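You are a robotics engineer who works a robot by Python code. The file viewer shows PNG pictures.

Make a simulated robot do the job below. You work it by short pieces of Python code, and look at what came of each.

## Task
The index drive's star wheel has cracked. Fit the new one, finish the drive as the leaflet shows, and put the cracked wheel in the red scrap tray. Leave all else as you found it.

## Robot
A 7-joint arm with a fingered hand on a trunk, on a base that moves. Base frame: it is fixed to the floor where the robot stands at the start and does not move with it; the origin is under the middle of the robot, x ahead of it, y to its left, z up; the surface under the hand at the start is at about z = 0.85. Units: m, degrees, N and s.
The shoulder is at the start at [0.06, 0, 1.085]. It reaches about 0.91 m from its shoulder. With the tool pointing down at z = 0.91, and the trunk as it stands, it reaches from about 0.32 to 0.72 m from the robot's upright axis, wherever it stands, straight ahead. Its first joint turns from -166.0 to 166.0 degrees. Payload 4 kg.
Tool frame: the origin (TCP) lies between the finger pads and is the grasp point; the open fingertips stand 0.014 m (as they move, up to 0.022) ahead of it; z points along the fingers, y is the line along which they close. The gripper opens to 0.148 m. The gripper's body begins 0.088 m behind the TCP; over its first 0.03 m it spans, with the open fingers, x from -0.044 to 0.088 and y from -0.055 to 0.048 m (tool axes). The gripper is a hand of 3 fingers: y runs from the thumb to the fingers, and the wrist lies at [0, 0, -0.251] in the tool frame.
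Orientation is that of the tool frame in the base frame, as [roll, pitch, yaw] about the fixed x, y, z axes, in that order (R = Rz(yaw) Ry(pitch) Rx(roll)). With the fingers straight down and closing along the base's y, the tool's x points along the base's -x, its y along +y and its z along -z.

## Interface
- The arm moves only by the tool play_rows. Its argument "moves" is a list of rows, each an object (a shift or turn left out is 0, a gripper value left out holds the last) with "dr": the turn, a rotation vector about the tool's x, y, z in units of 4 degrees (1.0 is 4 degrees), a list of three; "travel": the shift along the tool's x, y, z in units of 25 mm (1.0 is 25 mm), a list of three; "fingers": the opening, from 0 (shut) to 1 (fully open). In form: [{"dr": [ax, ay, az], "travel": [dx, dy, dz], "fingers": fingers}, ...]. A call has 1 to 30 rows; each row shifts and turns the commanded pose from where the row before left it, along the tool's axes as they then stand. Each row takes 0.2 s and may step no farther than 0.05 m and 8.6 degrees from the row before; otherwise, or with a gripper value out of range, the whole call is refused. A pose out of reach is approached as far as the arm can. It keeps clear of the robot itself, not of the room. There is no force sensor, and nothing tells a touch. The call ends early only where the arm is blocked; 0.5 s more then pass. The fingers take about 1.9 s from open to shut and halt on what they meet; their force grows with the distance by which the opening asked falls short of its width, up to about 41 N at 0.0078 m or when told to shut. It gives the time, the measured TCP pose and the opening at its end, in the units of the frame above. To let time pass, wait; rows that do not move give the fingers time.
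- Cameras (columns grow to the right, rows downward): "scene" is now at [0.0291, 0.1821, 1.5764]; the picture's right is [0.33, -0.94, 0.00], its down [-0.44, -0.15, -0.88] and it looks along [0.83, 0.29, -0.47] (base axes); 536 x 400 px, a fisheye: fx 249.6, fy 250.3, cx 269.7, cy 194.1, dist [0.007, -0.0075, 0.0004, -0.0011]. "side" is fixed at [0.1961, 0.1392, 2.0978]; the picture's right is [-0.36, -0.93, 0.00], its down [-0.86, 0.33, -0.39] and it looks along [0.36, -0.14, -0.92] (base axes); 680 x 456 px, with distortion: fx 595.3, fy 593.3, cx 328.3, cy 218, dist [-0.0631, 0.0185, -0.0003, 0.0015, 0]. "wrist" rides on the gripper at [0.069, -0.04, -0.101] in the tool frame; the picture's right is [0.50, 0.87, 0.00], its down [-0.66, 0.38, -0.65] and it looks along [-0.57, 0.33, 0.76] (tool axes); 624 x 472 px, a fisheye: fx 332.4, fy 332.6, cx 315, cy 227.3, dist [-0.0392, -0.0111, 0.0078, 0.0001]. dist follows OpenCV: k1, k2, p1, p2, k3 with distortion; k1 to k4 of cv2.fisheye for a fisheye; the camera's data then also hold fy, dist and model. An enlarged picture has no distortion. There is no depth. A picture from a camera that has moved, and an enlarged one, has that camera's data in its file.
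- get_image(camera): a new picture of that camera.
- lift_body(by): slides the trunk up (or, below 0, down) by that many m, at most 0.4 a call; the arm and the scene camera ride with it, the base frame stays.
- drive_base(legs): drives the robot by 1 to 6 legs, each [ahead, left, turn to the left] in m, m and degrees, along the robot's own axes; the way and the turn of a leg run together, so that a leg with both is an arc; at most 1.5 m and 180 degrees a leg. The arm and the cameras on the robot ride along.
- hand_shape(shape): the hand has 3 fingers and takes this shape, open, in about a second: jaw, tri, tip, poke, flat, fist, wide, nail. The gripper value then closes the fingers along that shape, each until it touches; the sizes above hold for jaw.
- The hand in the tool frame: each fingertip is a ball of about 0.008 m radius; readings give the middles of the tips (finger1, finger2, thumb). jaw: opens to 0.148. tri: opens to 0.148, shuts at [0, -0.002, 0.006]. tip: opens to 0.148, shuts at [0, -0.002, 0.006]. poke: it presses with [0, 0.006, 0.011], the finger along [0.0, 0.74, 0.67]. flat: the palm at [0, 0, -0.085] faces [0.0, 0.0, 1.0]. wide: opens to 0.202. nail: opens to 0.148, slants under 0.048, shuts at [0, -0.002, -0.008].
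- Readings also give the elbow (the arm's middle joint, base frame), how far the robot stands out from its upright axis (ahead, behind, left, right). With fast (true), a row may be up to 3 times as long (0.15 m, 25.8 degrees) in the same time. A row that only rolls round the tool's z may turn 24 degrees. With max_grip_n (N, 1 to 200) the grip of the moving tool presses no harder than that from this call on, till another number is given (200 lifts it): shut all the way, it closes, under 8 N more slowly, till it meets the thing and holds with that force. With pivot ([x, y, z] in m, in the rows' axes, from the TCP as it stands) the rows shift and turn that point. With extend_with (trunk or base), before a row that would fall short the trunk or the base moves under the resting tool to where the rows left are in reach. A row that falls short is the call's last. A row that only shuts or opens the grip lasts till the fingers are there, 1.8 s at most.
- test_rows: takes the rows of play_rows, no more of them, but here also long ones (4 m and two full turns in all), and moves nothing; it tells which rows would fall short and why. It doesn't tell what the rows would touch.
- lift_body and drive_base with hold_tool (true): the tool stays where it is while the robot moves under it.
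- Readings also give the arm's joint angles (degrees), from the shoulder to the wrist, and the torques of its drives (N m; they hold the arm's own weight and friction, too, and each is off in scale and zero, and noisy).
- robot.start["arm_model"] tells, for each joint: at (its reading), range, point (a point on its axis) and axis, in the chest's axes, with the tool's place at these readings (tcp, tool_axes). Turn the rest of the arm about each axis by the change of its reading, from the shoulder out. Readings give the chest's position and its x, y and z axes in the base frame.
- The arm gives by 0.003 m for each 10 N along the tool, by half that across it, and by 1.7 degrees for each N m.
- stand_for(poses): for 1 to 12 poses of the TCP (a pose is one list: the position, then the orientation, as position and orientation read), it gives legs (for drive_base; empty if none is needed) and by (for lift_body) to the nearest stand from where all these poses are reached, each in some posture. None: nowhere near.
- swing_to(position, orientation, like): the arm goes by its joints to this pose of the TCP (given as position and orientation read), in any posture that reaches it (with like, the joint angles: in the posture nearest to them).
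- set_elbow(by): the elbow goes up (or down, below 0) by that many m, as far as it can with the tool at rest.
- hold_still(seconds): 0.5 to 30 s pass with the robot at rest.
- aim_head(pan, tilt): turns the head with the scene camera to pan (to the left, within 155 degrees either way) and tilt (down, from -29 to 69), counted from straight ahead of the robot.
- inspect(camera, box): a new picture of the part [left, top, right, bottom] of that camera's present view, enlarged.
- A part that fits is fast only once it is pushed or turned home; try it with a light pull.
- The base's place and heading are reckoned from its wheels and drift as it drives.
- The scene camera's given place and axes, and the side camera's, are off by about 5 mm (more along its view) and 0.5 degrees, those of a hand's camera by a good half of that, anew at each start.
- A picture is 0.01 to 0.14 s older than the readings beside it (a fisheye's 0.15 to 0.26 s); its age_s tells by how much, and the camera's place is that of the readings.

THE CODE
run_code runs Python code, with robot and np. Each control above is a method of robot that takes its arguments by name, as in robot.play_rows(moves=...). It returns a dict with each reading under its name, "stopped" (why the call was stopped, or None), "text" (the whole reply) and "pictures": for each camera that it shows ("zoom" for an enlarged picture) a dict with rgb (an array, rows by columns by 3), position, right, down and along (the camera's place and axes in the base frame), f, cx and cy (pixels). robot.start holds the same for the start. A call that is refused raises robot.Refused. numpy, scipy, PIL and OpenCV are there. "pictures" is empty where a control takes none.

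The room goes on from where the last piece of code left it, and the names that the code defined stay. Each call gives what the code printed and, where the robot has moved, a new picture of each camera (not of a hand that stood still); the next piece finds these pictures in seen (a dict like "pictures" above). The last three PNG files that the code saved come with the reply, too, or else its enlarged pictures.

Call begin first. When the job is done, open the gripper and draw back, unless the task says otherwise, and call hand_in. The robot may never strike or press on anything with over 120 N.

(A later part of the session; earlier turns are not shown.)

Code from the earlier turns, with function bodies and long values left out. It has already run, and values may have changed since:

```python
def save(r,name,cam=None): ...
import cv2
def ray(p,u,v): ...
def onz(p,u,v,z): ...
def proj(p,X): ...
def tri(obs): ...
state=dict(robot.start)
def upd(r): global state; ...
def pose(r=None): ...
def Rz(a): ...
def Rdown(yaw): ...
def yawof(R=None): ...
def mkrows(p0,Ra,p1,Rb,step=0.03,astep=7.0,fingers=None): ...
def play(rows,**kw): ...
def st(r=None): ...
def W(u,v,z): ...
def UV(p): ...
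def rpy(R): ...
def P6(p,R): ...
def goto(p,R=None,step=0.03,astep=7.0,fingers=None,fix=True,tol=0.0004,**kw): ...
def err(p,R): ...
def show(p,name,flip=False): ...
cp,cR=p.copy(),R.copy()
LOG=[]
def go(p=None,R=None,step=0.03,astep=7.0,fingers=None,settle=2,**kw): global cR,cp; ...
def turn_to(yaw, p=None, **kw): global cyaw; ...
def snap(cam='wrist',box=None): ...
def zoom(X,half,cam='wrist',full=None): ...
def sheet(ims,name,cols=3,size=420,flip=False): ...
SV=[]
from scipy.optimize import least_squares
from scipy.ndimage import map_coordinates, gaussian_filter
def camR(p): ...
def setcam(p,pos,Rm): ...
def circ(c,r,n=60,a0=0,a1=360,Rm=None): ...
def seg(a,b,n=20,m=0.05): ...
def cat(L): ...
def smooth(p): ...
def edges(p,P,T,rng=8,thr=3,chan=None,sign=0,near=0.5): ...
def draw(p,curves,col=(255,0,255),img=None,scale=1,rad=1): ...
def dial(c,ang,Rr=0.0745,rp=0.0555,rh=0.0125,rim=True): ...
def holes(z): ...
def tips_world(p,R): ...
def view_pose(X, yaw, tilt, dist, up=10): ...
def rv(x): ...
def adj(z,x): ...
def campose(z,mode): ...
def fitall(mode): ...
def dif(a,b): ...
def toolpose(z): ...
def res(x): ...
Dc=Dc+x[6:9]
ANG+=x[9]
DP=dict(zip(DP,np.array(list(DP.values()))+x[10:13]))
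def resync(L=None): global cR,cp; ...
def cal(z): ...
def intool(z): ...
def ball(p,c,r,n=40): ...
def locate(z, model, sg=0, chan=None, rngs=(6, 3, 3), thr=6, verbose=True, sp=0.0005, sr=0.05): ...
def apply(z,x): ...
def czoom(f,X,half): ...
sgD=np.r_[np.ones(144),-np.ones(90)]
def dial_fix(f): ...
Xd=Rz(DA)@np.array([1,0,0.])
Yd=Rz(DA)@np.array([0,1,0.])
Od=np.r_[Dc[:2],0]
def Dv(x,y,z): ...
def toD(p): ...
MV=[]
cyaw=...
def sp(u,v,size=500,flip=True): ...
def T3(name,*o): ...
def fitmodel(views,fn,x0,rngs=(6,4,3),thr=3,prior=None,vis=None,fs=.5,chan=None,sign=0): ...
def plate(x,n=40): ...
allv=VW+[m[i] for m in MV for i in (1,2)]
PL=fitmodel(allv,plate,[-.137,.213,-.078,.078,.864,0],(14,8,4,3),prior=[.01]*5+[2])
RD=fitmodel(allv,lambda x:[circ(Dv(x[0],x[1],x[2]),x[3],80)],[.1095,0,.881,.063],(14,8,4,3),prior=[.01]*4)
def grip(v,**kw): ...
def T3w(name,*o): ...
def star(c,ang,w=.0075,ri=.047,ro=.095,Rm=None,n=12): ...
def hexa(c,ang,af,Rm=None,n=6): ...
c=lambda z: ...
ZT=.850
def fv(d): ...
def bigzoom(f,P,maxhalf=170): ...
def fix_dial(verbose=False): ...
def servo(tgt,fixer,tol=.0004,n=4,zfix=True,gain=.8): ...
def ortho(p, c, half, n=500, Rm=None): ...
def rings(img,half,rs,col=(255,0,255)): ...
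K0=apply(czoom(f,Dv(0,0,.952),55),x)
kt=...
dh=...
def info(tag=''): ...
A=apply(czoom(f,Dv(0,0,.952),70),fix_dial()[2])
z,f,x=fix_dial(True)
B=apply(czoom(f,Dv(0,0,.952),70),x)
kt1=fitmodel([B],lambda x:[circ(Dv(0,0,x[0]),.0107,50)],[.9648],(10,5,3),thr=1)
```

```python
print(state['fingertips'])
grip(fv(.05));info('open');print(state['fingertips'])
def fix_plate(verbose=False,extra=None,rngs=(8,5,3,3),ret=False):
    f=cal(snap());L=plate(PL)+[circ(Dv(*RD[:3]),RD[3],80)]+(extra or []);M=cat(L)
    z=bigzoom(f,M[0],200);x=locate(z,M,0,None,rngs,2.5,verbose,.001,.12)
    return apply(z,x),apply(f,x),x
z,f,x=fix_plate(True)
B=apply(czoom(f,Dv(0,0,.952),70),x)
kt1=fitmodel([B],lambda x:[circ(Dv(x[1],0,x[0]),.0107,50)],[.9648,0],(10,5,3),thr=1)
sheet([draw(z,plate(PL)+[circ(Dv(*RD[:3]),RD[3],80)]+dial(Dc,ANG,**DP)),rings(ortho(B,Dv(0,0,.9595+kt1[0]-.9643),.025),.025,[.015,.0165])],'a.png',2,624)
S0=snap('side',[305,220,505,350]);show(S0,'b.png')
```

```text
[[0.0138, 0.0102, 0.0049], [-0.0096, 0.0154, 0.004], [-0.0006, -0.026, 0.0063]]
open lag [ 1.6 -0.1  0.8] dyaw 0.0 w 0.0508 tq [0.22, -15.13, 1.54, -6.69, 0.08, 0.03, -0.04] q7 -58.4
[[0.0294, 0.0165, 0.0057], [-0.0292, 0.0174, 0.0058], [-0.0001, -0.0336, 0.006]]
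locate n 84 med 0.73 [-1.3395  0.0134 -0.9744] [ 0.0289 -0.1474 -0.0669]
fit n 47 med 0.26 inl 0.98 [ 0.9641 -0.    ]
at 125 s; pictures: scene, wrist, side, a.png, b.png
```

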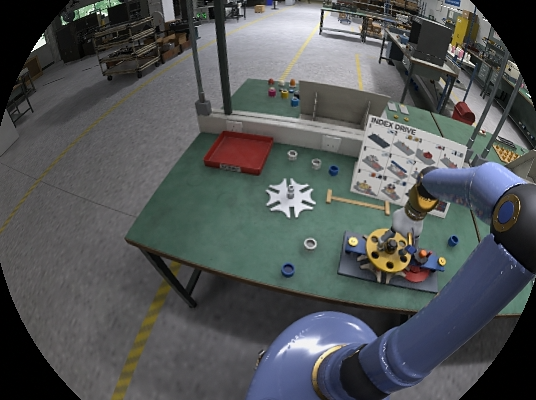

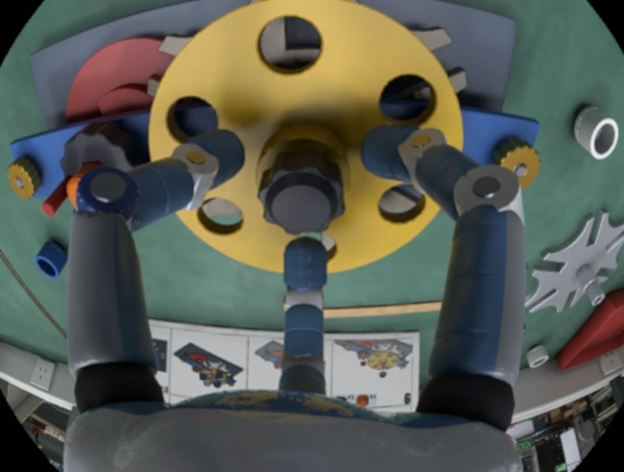

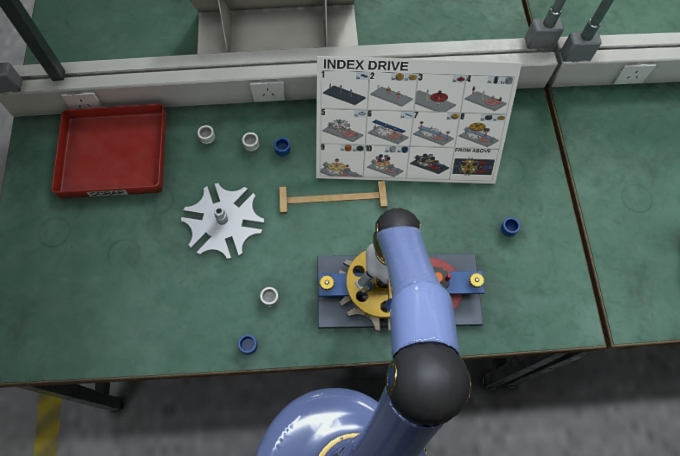

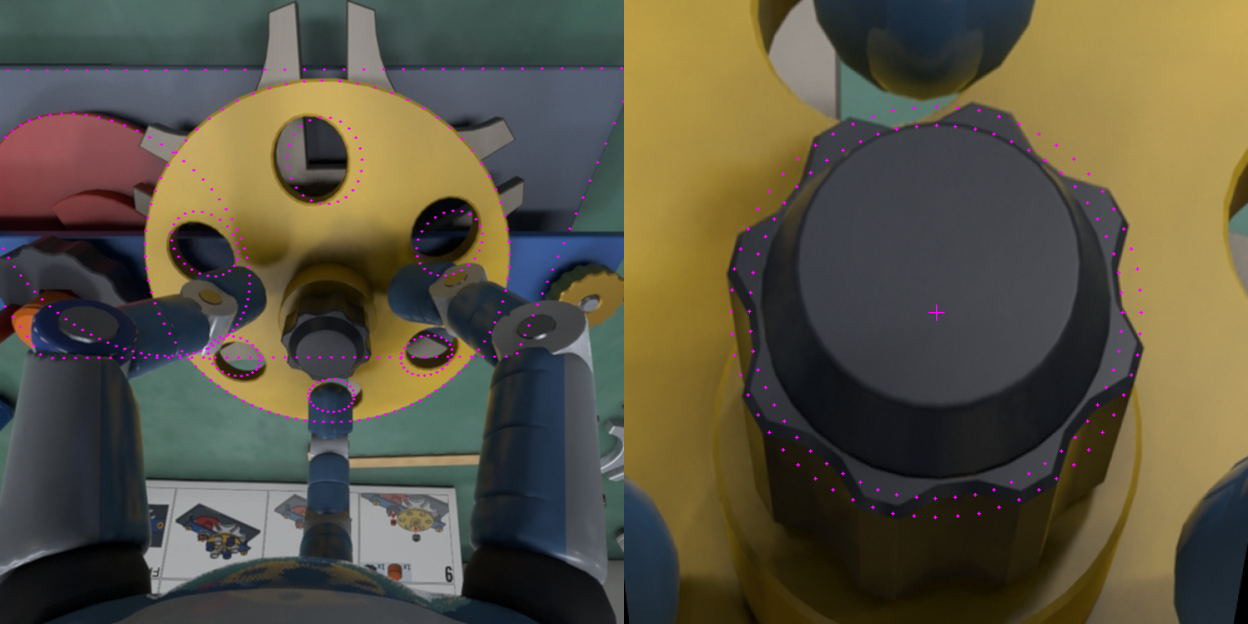

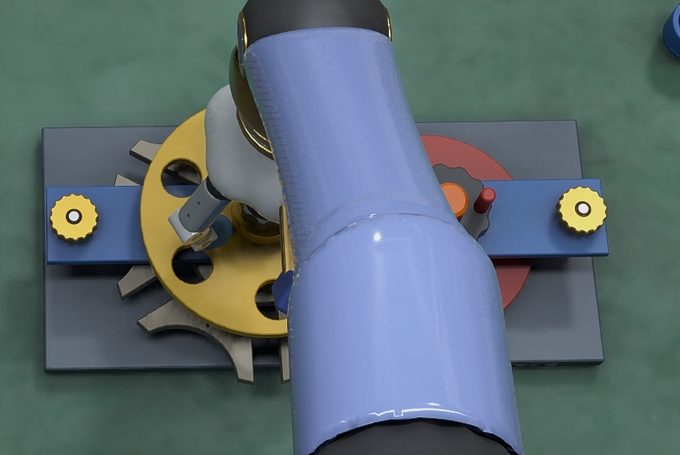

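```python
ANG0=ANG
def fix_dial(verbose=False):
    global ANG
    f=cal(snap());M=cat(dial(Dc,ANG,**DP));z=bigzoom(f,M[0]);g=smooth(z)
    yl=g[...,0]+g[...,1]-2*g[...,2];best=None
    for a in np.arange(-9,9.1,.5):
        P=np.vstack([c[0] for c in dial(Dc,ANG0+a,DP['Rr'],DP['rp'],DP['rh']-.002,False)]);Q=np.vstack([c[0] for c in dial(Dc,ANG0+a,DP['Rr'],DP['rp'],DP['rh']+.002,False)])
        s=lambda P:map_coordinates(yl,proj(z,P).T[::-1],order=1,mode='nearest').mean()
        v=s(Q)-s(P)
        if best is None or v>best[0]:best=(v,a)
    ANG=ANG0+best[1]
    for it in range(2):
        M=cat(dial(Dc,ANG,**DP));x=locate(z,M,sgD,[.6,.6,-.5],(12,6,3,3),8,verbose,.001,.12)
        if it==0: ANG-=np.degrees(x[5])
    return apply(z,x),apply(f,x),x
def knob_h(guess):
    z,f,x=fix_dial();B=apply(czoom(f,Dv(0,0,guess-.008),60),x)
    best=None;g=smooth(B).mean(2)
    for h in np.arange(guess-.004,guess+.004,.0002):
        s=lambda r:map_coordinates(g,proj(B,circ(Dv(0,0,h),r,60)[0]).T[::-1],order=1,mode='nearest')
        v=np.abs(s(.0104)-s(.011)).clip(0,12).mean()
        if best is None or v>best[0]:best=(v,h)
    kt1=fitmodel([B],lambda x:[circ(Dv(x[1],x[2],x[0]),.0107,50)],[best[1],0,0],(5,3),thr=1,prior=[1,.0002,.0002])
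    return kt1[0],B
h,B=knob_h(.965);print(h,ANG-ANG0)
turn_to(-250,astep=8.5);z,f=servo(Dv(0,0,.959),fix_dial,n=2)
grip(0,max_grip_n=10);info('gripped');print(state['fingertips'])
for i in range(4):
    turn_to(cyaw+70,cp+[0,0,.0004],astep=8);info();print(state['fingertips'])
grip(fv(.05));h,B=knob_h(.967);print(h)
show(draw(B,[circ(Dv(0,0,h),.0107)]),'a.png')
```

```text
fit n 50 med 0.34 inl 0.98 [ 0.9641 -0.      0.0006]
0.964116906269362 4.952013502218723
 servo e [-1.16  1.04  1.62] tilt [ 0.05 -0.05] corr [ 0.5 -0.1  0.1] [-0.01 -0.01  0.01]
 servo e [-0.38  0.32  0.1 ] tilt [ 0.06 -0.11] corr [ 1.3 -0.8 -0. ] [-0.04 -0.02  0.01]
 servo e [-0.39  0.33  0.08] tilt [ 0.06 -0.11] corr [ 1.3 -0.8  0. ] [-0.04 -0.02  0.01]
gripped lag [-1.4  1.  -0.6] dyaw 0.2 w 0.0301 tq [0.24, -16.09, 0.35, -7.12, 0.1, -0.09, -0.06] q7 129.3
[[0.0191, 0.0112, 0.0056], [-0.0205, 0.0103, 0.0062], [0.0, -0.0218, 0.0062]]
 lag [-1.   1.2 -0.6] dyaw 0.0 w 0.0297 tq [0.18, -17.08, 0.81, -7.53, 0.08, -0.19, -0.08] q7 63.7
[[0.0191, 0.0112, 0.0056], [-0.0205, 0.0103, 0.0062], [0.0, -0.0218, 0.0062]]
 lag [-1.1  1.2 -0.9] dyaw 0.2 w 0.03 tq [0.74, -16.58, 0.2, -8.4, -0.27, -0.24, -0.05] q7 -3.3
[[0.0188, 0.0103, 0.006], [-0.0194, 0.0112, 0.0066], [0.0002, -0.0217, 0.0057]]
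 lag [ 0.2  0.5 -1.8] dyaw 0.2 w 0.0306 tq [-0.05, -16.29, 1.67, -8.33, 0.08, -0.48, -0.06] q7 -67.9
[[0.0186, 0.0109, 0.0059], [-0.0199, 0.0109, 0.0061], [-0.0005, -0.0239, 0.0054]]
 lag [ 0.2 -0.5 -1.6] dyaw 0.3 w 0.0302 tq [-0.59, -15.04, 3.6, -8.5, 0.35, -0.19, -0.08] q7 -130.9
[[0.0184, 0.0099, 0.0065], [-0.0189, 0.0111, 0.0064], [-0.0002, -0.0229, 0.0054]]
fit n 43 med 0.39 inl 0.74 [0.9667 0.0008 0.    ]
0.9666791293235211
at 145 s; pictures: scene, wrist, side, a.png
```

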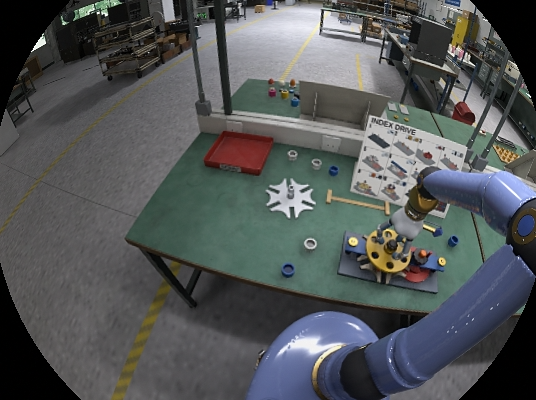

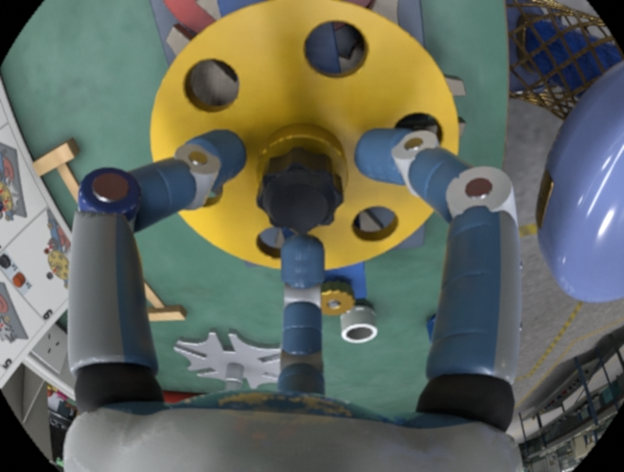

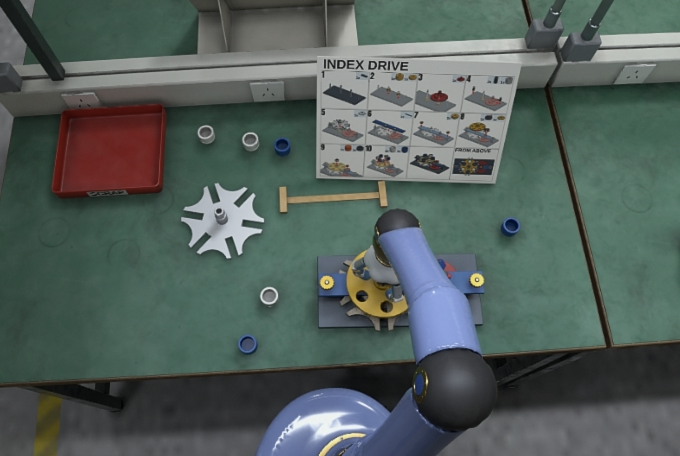

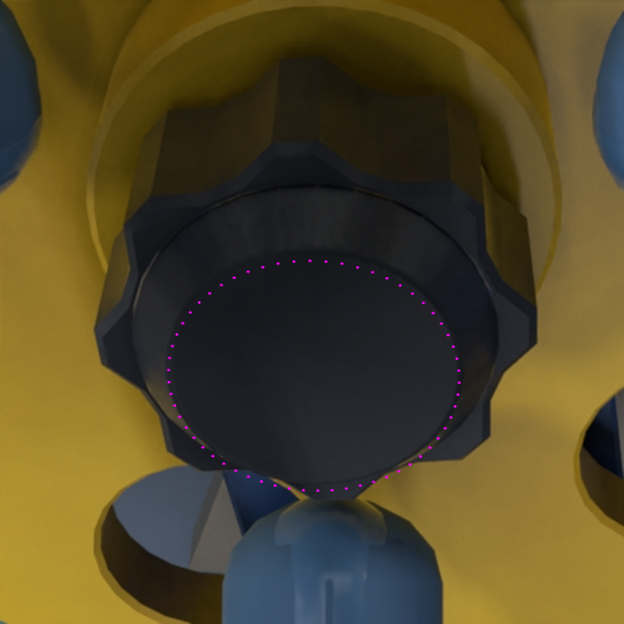

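```python
def bridge(x,n=40):
    x0,x1,y0,y1,z,a=x;M=Rz(a)
    c=[Dv(*(M@np.array(q))) for q in ((x0,y0,z),(x1,y0,z),(x1,y1,z),(x0,y1,z))]
    return [seg(c[i],c[(i+1)%4],n if i%2==0 else 8,.02 if i%2==0 else .1) for i in range(4)]
OCC={'dial':('d',0,0,.93,.078),'dial2':('d',0,0,.921,.078),'star':('d',0,0,.892,.099),'red':('d',.11,0,.8801,.067),'hw':('d',.11,0,.934,.031),'hw2':('d',.11,0,.922,.031),
     'n1':('d',-.115,0,.927,.018),'n2':('d',.195,0,.927,.018),'n1b':('d',-.115,0,.917,.018),'n2b':('d',.195,0,.917,.018),'bridge':('r',-.134,.214,.9119,.026),'bridge2':('r',-.134,.214,.905,.026)}
def finger_caps(w):
    rt=w/2+.008;rk=.058+.19*w;out=[]
    for a in (30,150,270):
        d=np.array([np.cos(np.radians(a)),np.sin(np.radians(a)),0]);z=np.array([0,0,1.])
        t=d*(rt+.002)+z*.004;k=d*rk-z*.03;b=d*.037-z*.088
        out+=[t+(k-t)*s for s in np.linspace(0,1,7)]+[k+(b-k)*s for s in np.linspace(0,1,7)]
    return np.array(out)
def visible(v,P,occ=None,fing=True):
    o=v['position'];ok=np.ones(len(P),bool)
    for k_,c in (OCC if occ is None else occ).items():
        t=(c[3]-o[2])/(P[:,2]-o[2]);Q=o+(P-o)*t[:,None]-Od;x,y=Q@Xd,Q@Yd
        hit=(np.hypot(x-c[1],y-c[2])<c[4]) if c[0]=='d' else ((x>c[1])&(x<c[2])&(np.abs(y)<c[4]))
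        ok&=~(hit&(P[:,2]<c[3]-.0015))
    if fing and 'R' in v:
        C=v['p']+finger_caps(v.get('w',state['grip_width']))@v['R'].T-o;D=(P-o)/np.linalg.norm(P-o,axis=1)[:,None]
        t=D@C.T;d2=(C**2).sum(1)[None]-t**2;ok&=~((d2<.0155**2)&(t>0)).any(1)
        uv=proj(setcam(SV[0][0],o,camR(v)),P);ok&=uv[:,1]<385
    return ok
BR=fitmodel(allv,bridge,[-.1315,.2115,-.0236,.0236,.912,0],(6,4,3),prior=[.01]*5+[2],vis=visible)
PL=fitmodel(allv,plate,PL,(4,3),prior=[.01]*5+[2],vis=visible)
RD=fitmodel(allv,lambda x:[circ(Dv(x[0],x[1],x[2]),x[3],80)],RD,(4,3),prior=[.01]*4,vis=visible)
STATIC={'plate':lambda:plate(PL,70),'red':lambda:[circ(Dv(*RD[:3]),RD[3],90)],'bridge':lambda:bridge(BR,70)}
def fix_static(verbose=True,rngs=(8,5,3,3)):
    f=cal(snap());P,T=cat(sum([g() for g in STATIC.values()],[]))
    ok=visible(f,P);P,T=P[ok],T[ok];uv=proj(f,P)
    zs=[cal(snap('wrist',b)) for b in ([20,0,320,300],[304,0,604,300])]
    for z in zs: smooth(z)
    x=np.zeros(6)
    for rng in rngs:
        E=[edges(apply(z,x),P,T,rng,2,near=.3) for z in zs]
        s=least_squares(lambda x:np.concatenate([((proj(apply(z,x),P)-e)*n).sum(1)[ok] for z,(e,n,ok) in zip(zs,E)]+[x[:3]/.001*.6,x[3:]/np.radians(.1)*.6]),x,loss='cauchy',f_scale=.7,x_scale=1e-3);x=s.x
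    if verbose: print('  static n',len(s.fun),'med %.2f'%np.median(np.abs(s.fun)),'inl %.2f'%np.mean(np.abs(s.fun)<1),end=' ')
    global dbg;dbg=[draw(apply(z,x),[P]) for z in zs]
    return apply(zs[0],x),apply(f,x),x
turn_to(-50,astep=8.5)
z,f,x=fix_static();print(x[:3]*1000,np.degrees(x[3:]),toD(z['p']));print(toD(fix_dial()[0]['p']))
sheet(dbg,'a.png',2,624)
```

```text
fit n 264 med 0.29 inl 0.88 [-0.1317  0.2114 -0.0239  0.0239  0.9118 -0.0239]
fit n 398 med 0.47 inl 0.82 [-0.133   0.2131 -0.0785  0.0783  0.8644  0.0286]
fit n 253 med 0.40 inl 0.90 [ 0.1099 -0.      0.8801  0.0646]
  static n 136 med 0.26 inl 0.88 [-1.1765 -0.2153 -0.0183] [ 0.0254 -0.2578  0.5625] [-0.0002 -0.0004  0.9606]
[-0.0004  0.0001  0.9605]
at 147 s; pictures: scene, wrist, side, a.png
```

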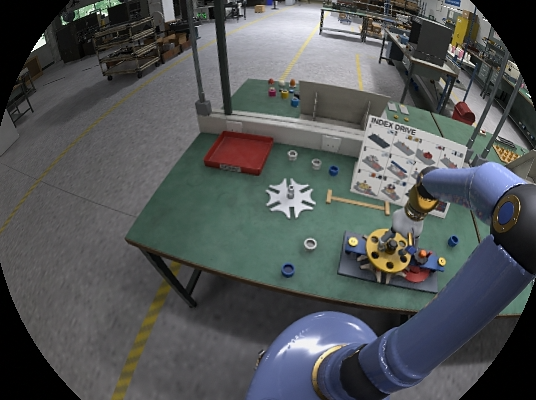

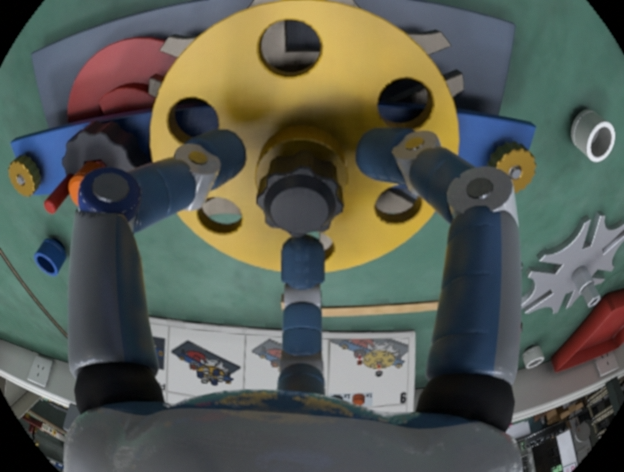

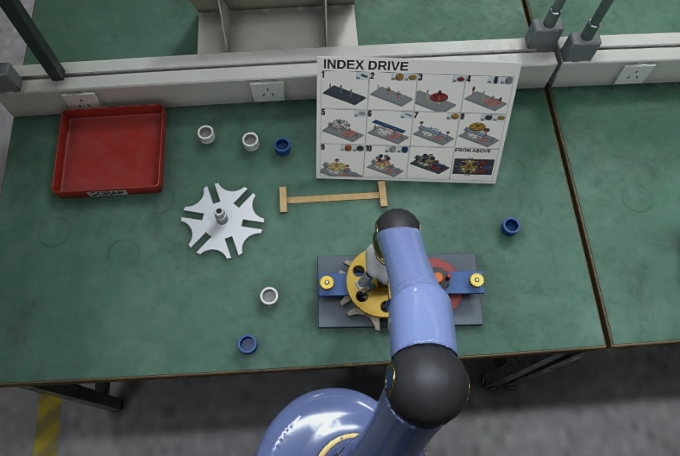

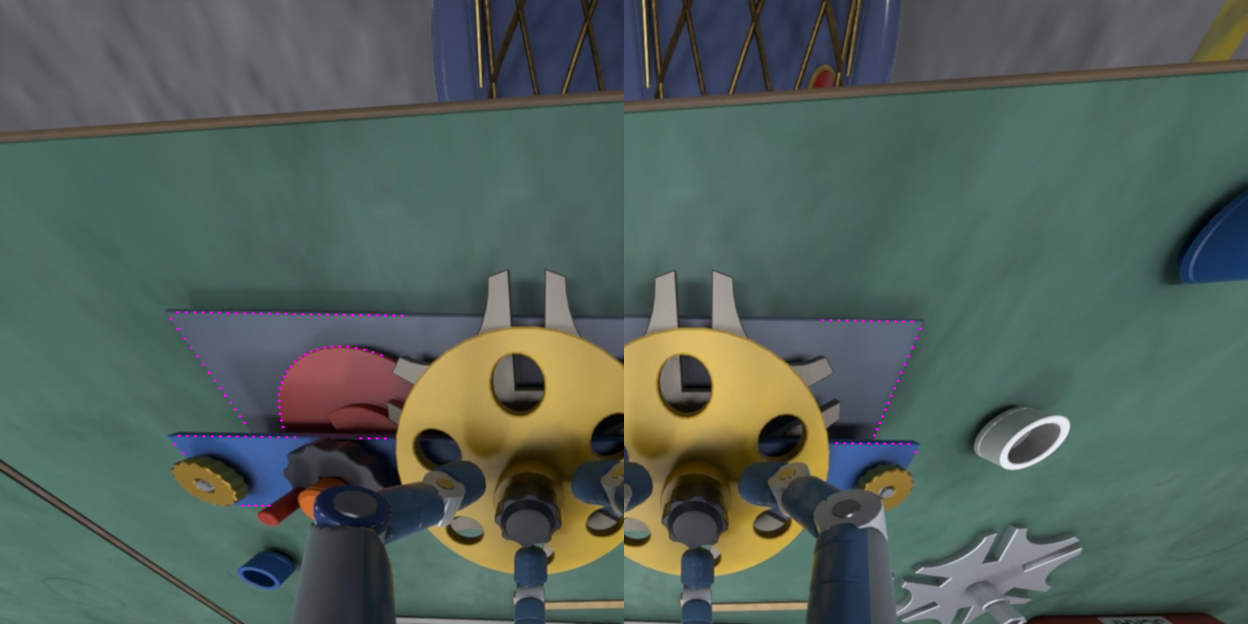

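```python
def tiles(f,P,half=75,maxn=5):
    uv=proj(f,P);H,Wd=f['rgb'].shape[:2]
    left=(uv[:,0]>8)&(uv[:,0]<Wd-8)&(uv[:,1]>3)&(uv[:,1]<385)&(np.hypot(uv[:,0]-315,uv[:,1]-227)<335);out=[]
    cand=np.array([(u,v) for u in range(half,Wd-half+1,12) for v in range(half,380,12)])
    while left.sum()>5 and len(out)<maxn:
        ins=(np.abs(cand[:,None]-uv[None]).max(2)<half-3)&left[None]
        i=ins.sum(1).argmax();u,v=cand[i]
        if ins[i].sum()<5:break
        out.append((cal(snap('wrist',[u-half,v-half,u+half,v+half])),ins[i].copy()));left&=~ins[i]
    return out
def fix_curves(P,T,verbose=True,rngs=(14,8,4,3),x0=None,thr=1.5,occ=None,maxn=5):
    f=cal(snap());ok=visible(f,P,occ);P,T=P[ok],T[ok];zs=tiles(f,P,maxn=maxn)
    for z,m in zs: smooth(z)
    x=np.zeros(6) if x0 is None else x0.copy()
    for rng in rngs:
        E=[edges(apply(z,x),P[m],T[m],rng,thr,near=.4) for z,m in zs]
        s=least_squares(lambda x:np.concatenate([((proj(apply(z,x),P[m])-e)*n).sum(1)[ok] for (z,m),(e,n,ok) in zip(zs,E)]+[x[:3]/.001*.7,x[3:]/np.radians([.1,.1,.25])*.7]),x,loss='cauchy',f_scale=1.,x_scale=1e-3);x=s.x
    if verbose: print('  fix n',len(s.fun),'med %.2f'%np.median(np.abs(s.fun)),'inl %.2f'%np.mean(np.abs(s.fun)<1.5),end=' ')
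    global dbg;dbg=[draw(apply(z,x),[P[m]],rad=1.5) for z,m in zs]
    return apply(zs[0][0],x),apply(f,x),x
def fix_static(verbose=True,**kw):
    P,T=cat(sum([g() for g in STATIC.values()],[]));return fix_curves(P,T,verbose,**kw)
def top_h(f,x,cx,r,guess,half=55,span=.004):
    B=apply(czoom(f,Dv(cx,0,guess-.006),half),x);best=None;g=smooth(B)
    for h in np.arange(guess-span,guess+span,.0002):
        s=lambda r:np.stack([map_coordinates(g[...,c],proj(B,circ(Dv(cx,0,h),r,60)[0]).T[::-1],order=1,mode='nearest') for c in range(3)],1)
        v=np.linalg.norm(s(r-.0003)-s(r+.0003),axis=1).clip(0,20).mean()
        if best is None or v>best[0]:best=(v,h)
    k_=fitmodel([B],lambda x:[circ(Dv(cx+x[1],x[2],x[0]),r,50)],[best[1],0,0],(5,3),thr=1,prior=[1,.0002,.00005])
    return k_[0],draw(B,[circ(Dv(cx+k_[1],k_[2],k_[0]),r)])
z,f,x=fix_static();print(x[:3]*1000,np.degrees(x[3:]),toD(z['p']));sheet(dbg,'b.png',3,500)
h,im=top_h(f,x,0,.0107,.966);ims=[im];print('h',h)
def pulltest(d=.003):
    a=snap('wrist',[230,80,380,230]);p0=pose()[0];t0=np.array(state['joint torques'])
    go(cp+[0,0,d],step=.001,settle=3);b=snap('wrist',[230,80,380,230]);print('  pull rise %.1f'%((pose()[0]-p0)[2]*1000),'dtq',np.array(state['joint torques'])-t0)
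    return a,b
turn_to(-250,astep=8.5)
grip(0,max_grip_n=10);info('gripped')
turn_to(30,cp+[0,0,.0013],astep=8);info()
a,b=pulltest();go(cp-[0,0,.003],step=.001);info()
sheet([im,a,b],'a.png',3,500)
```

```text
fix n 130 med 0.36 inl 0.95 [-0.5844  0.6713 -0.6077] [-0.297  -0.1317  0.4001] [-0.0012 -0.0001  0.96  ]
fit n 18 med 0.61 inl 0.61 [ 0.9652 -0.0002 -0.    ]
h 0.9651750294381057
gripped lag [ 0.1  0.7 -2.1] dyaw 0.0 w 0.027 tq [0.32, -15.65, 0.39, -6.77, 0.09, 0.09, -0.09] q7 129.7
 lag [ 1.   0.4 -0.7] dyaw 0.6 w 0.0276 tq [-0.48, -13.81, 3.03, -5.79, 0.45, 0.0, -0.06] q7 -131.7
  pull rise -1.3 dtq [ 0.57 -1.88 -0.21 -2.21 -0.32  0.04 -0.01]
 lag [ 0.7 -1.  -2.4] dyaw 0.3 w 0.027 tq [0.12, -14.4, 2.45, -6.89, 0.11, -0.04, -0.07] q7 -131.7
at 165 s; pictures: scene, wrist, side, b.png, a.png
```

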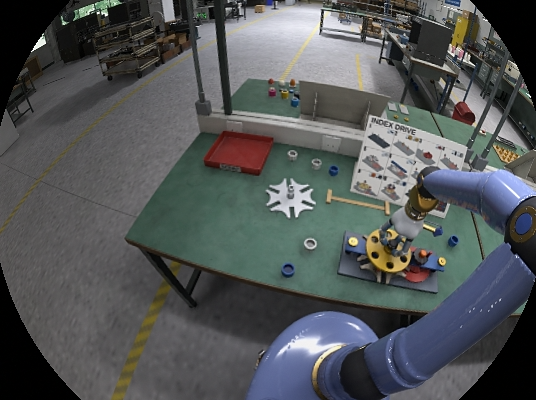

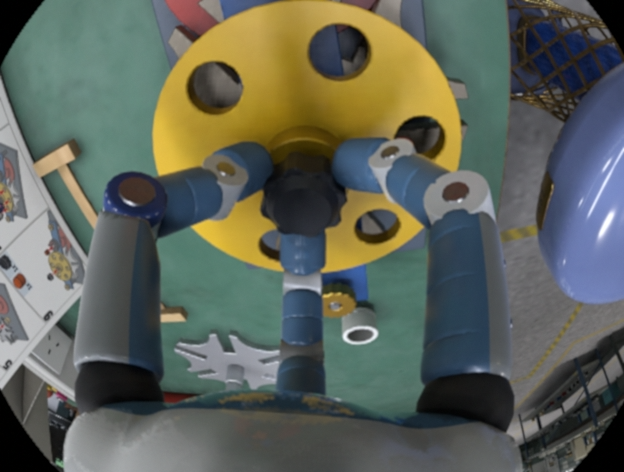

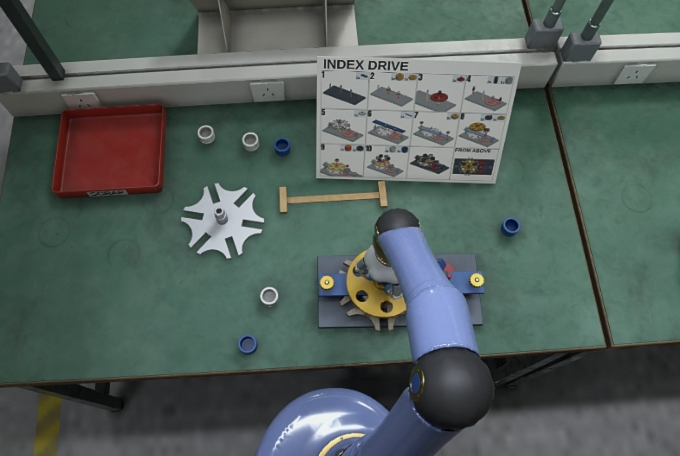

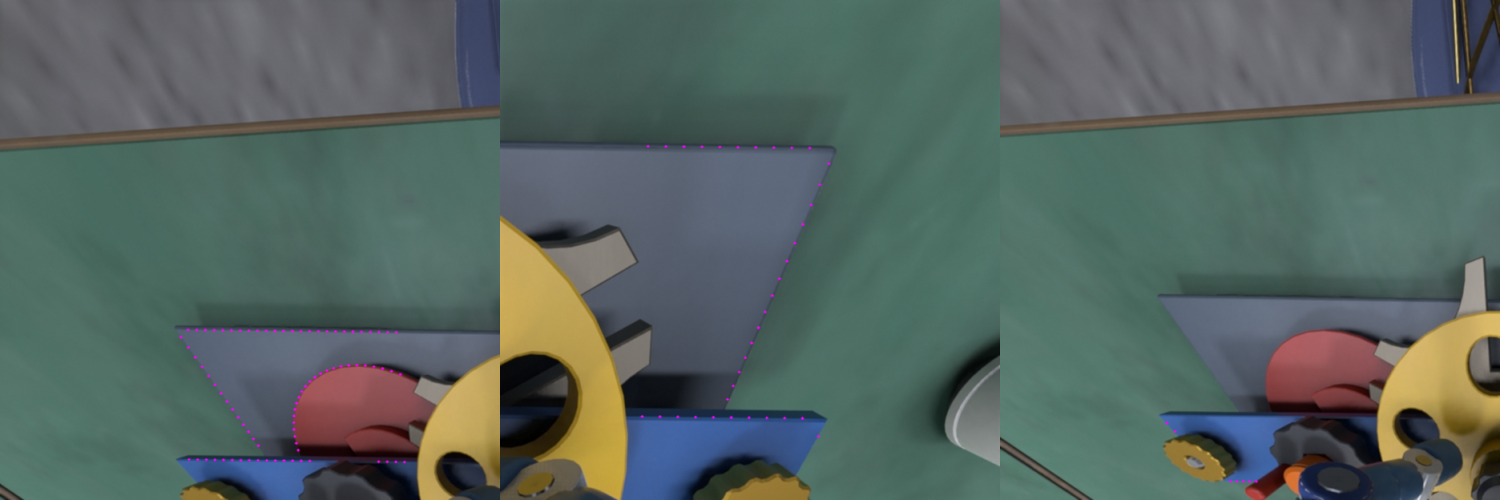

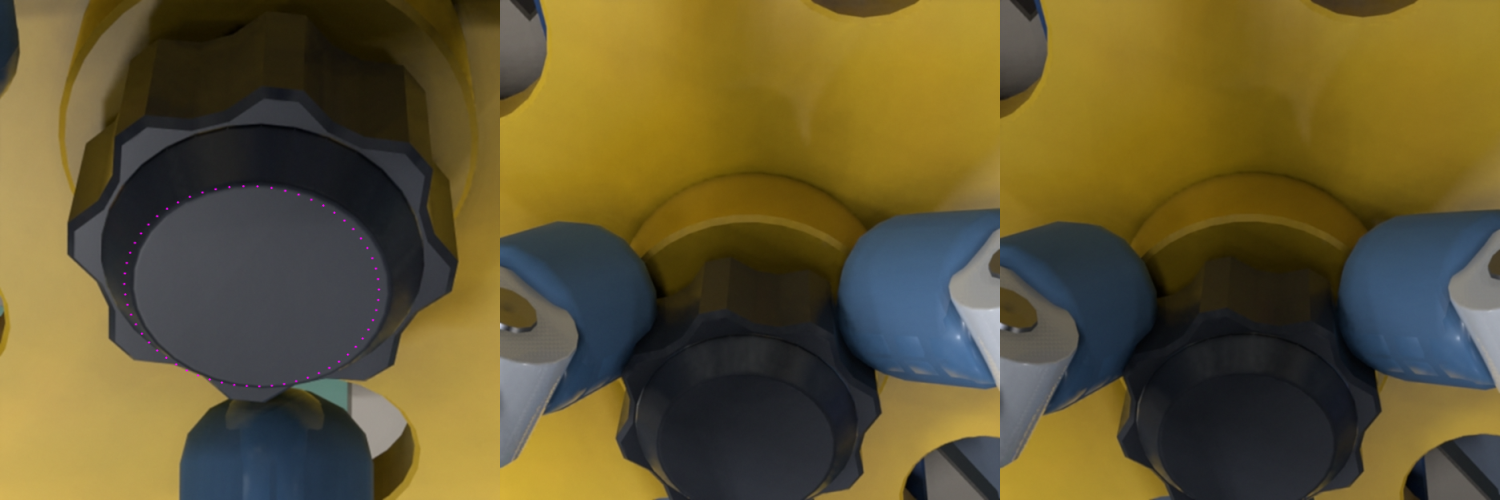

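```python
def hub_h():
    z,f,x=fix_dial();return z,f,x
ims=[]
for i in range(3):
    grip(fv(.048));turn_to(-50,astep=8.5);z,f,x=fix_dial();h,im=top_h(f,x,0,.0107,h+.001);ims.append(im);print('h',h,toD(z['p']))
    tgt=Dv(0,0,h-.0058);turn_to(-250,cp+(tgt-z['p'])*np.array([.6,.6,1]),astep=8.5)
    grip(0,max_grip_n=10);info('gripped')
    turn_to(30,cp+[0,0,.0012],astep=8);info()
    z0=fix_dial()[0]['p'][2];a,b=pulltest(.005);z1=fix_dial()[0]['p'][2];print('rise',(z1-z0)*1000);ims+=[a,b]
    if z1-z0>.003: print('free?');break
    go(cp-[0,0,.005],step=.001)
sheet(ims,'a.png',3,420)
```

```text
fit n 52 med 0.34 inl 0.92 [ 0.9662 -0.0001  0.0005]
h 0.9661774470005577 [ 0.0003 -0.0002  0.9598]
gripped lag [ 0.4 -0.  -2. ] dyaw 0.4 w 0.0293 tq [0.11, -16.23, 0.45, -6.76, 0.11, -0.13, -0.08] q7 128.7
 lag [-0.4  0.6 -3.7] dyaw 0.3 w 0.0305 tq [-0.46, -13.19, 2.74, -5.38, 0.4, 0.33, -0.06] q7 -131.1
  pull rise 1.2 dtq [ 0.63 -5.08  0.64 -5.32 -0.36 -0.73  0.  ]
rise 1.2630424730135648
fit n 53 med 0.28 inl 0.96 [ 0.9671 -0.0001  0.0005]
h 0.9671250544462204 [-0.0002 -0.0008  0.9598]
gripped lag [-0.1 -0.3 -4.2] dyaw 0.5 w 0.0296 tq [0.77, -16.96, -0.03, -6.15, 0.04, 0.62, -0.09] q7 129.4
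 lag [ 0.7  0.3 -4.4] dyaw 0.8 w 0.0299 tq [-0.24, -12.82, 2.24, -5.65, 0.07, -0.34, -0.11] q7 -132.8
  pull rise 1.7 dtq [ 0.13 -4.39  1.1  -4.03  0.09  0.    0.05]
rise 1.377132262501246
fit n 52 med 0.36 inl 0.96 [ 0.9681 -0.0001  0.0005]
h 0.9681024208001603 [-0.0001  0.      0.9628]
gripped lag [ 0.3  0.8 -5.5] dyaw 0.7 w 0.0302 tq [-0.05, -16.65, 0.63, -7.22, 0.21, -0.04, -0.04] q7 128.7
 lag [ 0.1  0.4 -5.6] dyaw 0.7 w 0.0296 tq [0.06, -11.77, 1.77, -5.24, 0.02, -0.13, -0.06] q7 -132.0
  pull rise 3.9 dtq [-0.2  -1.84  0.93 -1.45  0.2  -0.03 -0.01]
rise 3.8963025673578455
free?
at 233 s; pictures: scene, wrist, side, a.png
```

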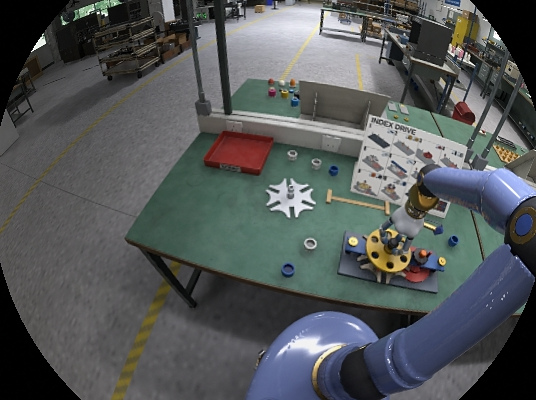

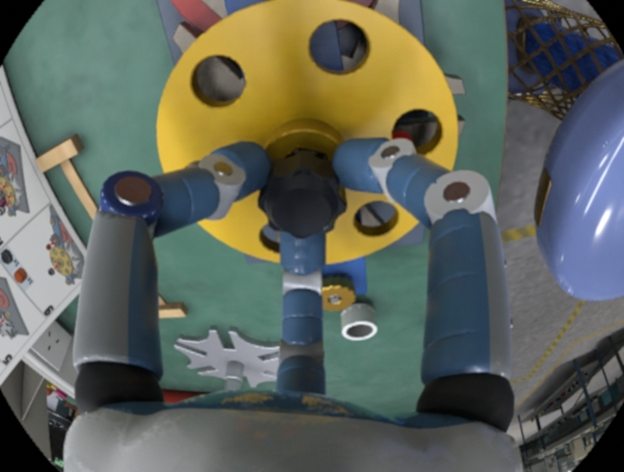

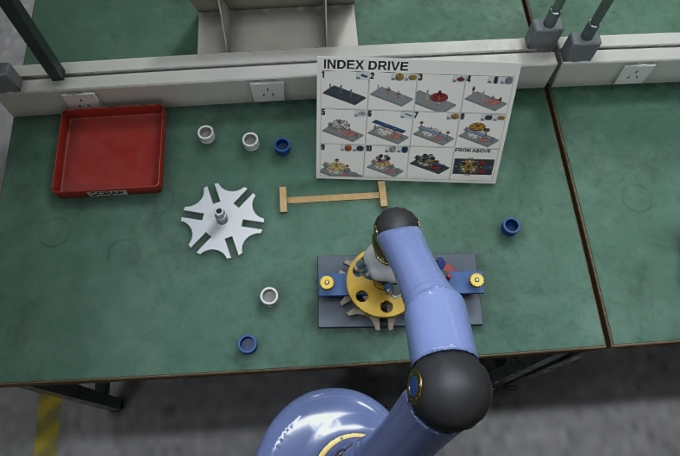

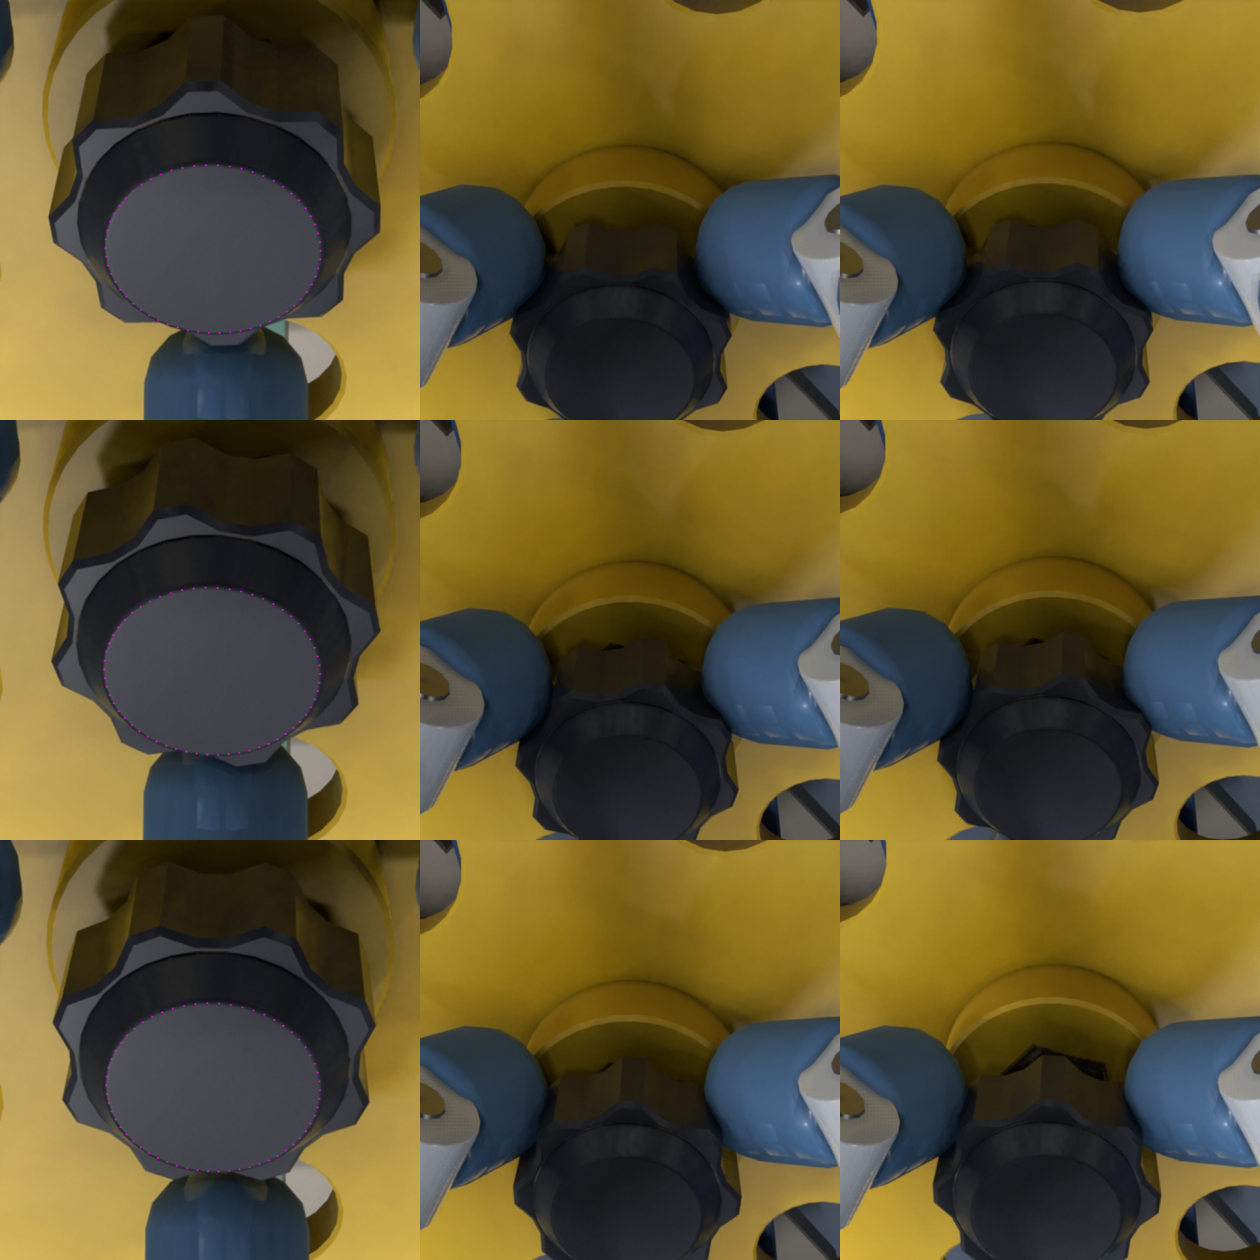

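```python
go(cp+[0,0,.008],step=.002);info();a=snap('wrist',[230,80,380,230])
go(cp+[0,0,.02],step=.004);info();b=snap('wrist',[230,80,380,230])
LOG.clear()
go(cp+[0,0,.02]);turn_to(-10);turn_to(-50);go(cp+[0,0,.005]);go(cp-[0,0,.005]);resync()
z,f,x=fix_dial();c=apply(czoom(f,Dv(0,0,.945),45),x);STUDV=[c]
sheet([a,b,c],'a.png',3,520)
```

```text
lag [-0.   1.1 -6.8] dyaw 0.5 w 0.0299 tq [0.27, -12.62, 2.16, -7.18, 0.09, 0.09, -0.08] q7 -133.3
 lag [ 1.5  0.6 -6.7] dyaw 0.6 w 0.0297 tq [-0.08, -12.16, 1.91, -6.85, 0.04, -0.02, -0.05] q7 -135.5
resync 5 [-0.0666  0.5433 -6.0685] [-0.1795 -0.0775  0.8599]
at 241 s; pictures: scene, wrist, side, a.png
```

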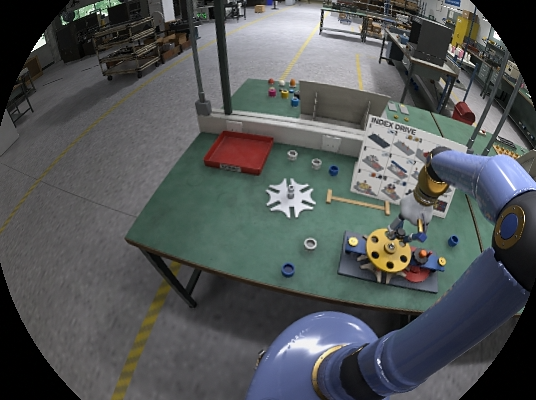

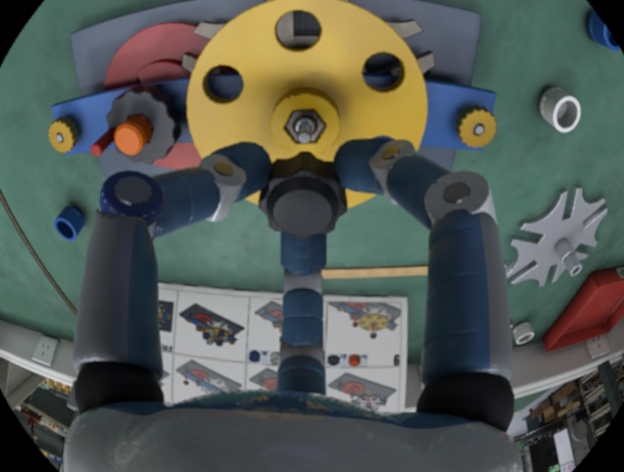

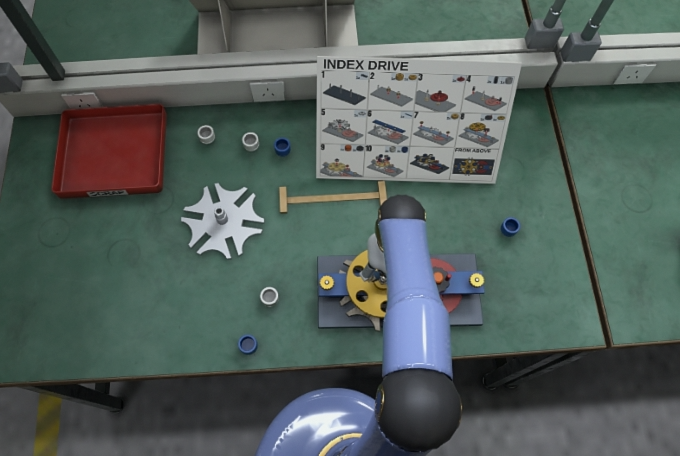

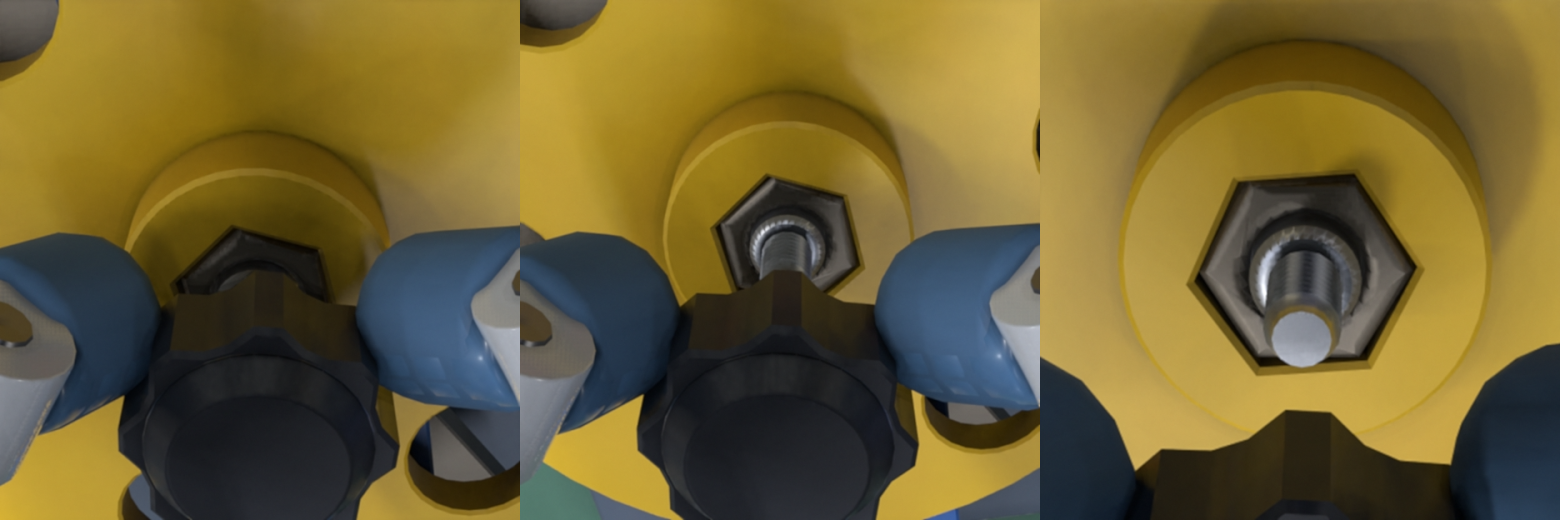

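```python
go(Dv(0.0,-.06,1.015));z,f,x=fix_dial();STUDV.append(apply(czoom(f,Dv(0,0,.945),45),x))
sv=fitmodel(STUDV,lambda x:[circ(Dv(x[0],x[1],x[2]),x[3],40)],[0,0,.958,.0028],(20,10,5,3),thr=4,prior=[.0005,.0005,.01,.001])
sheet([draw(v,[circ(Dv(*sv[:3]),sv[3],40)]+hexa(Dv(0,0,.9434),ANG,.0205)) for v in STUDV],'a.png',2,520)
PARK={'knob':W(.42,-.22,ZT)}
def descend(z0,z1,step=.001,thr=2.2):
    go(np.r_[cp[:2],z0+.004],step=.01);go(np.r_[cp[:2],z0],step=.002);t0=np.array(state['joint torques'])
    while cp[2]>z1+1e-5:
        go(cp-[0,0,step],settle=2);t=np.array(state['joint torques'])-t0
        print('  z %.4f read %.4f dq2 %.2f dq4 %.2f'%(cp[2],state['position'][2],t[1],t[3]))
        if t[1]+t[3]>thr: return True
    return False
go(PARK['knob']+[0,0,.16]);print(state['joint angles'])
descend(ZT+.0135+.004,ZT+.0135-.004)
show(snap('wrist',[200,60,410,270]),'b.png')
```

```text
fit n 44 med 0.13 inl 0.98 [-0.0001  0.      0.9595  0.003 ]
[68.7, 25.4, 24.4, 94.1, -11.4, 62.9, -99.7]
  z 0.8665 read 0.8650 dq2 1.54 dq4 -0.37
  z 0.8655 read 0.8654 dq2 4.32 dq4 0.46
at 251 s; pictures: scene, wrist, side, a.png, b.png
```

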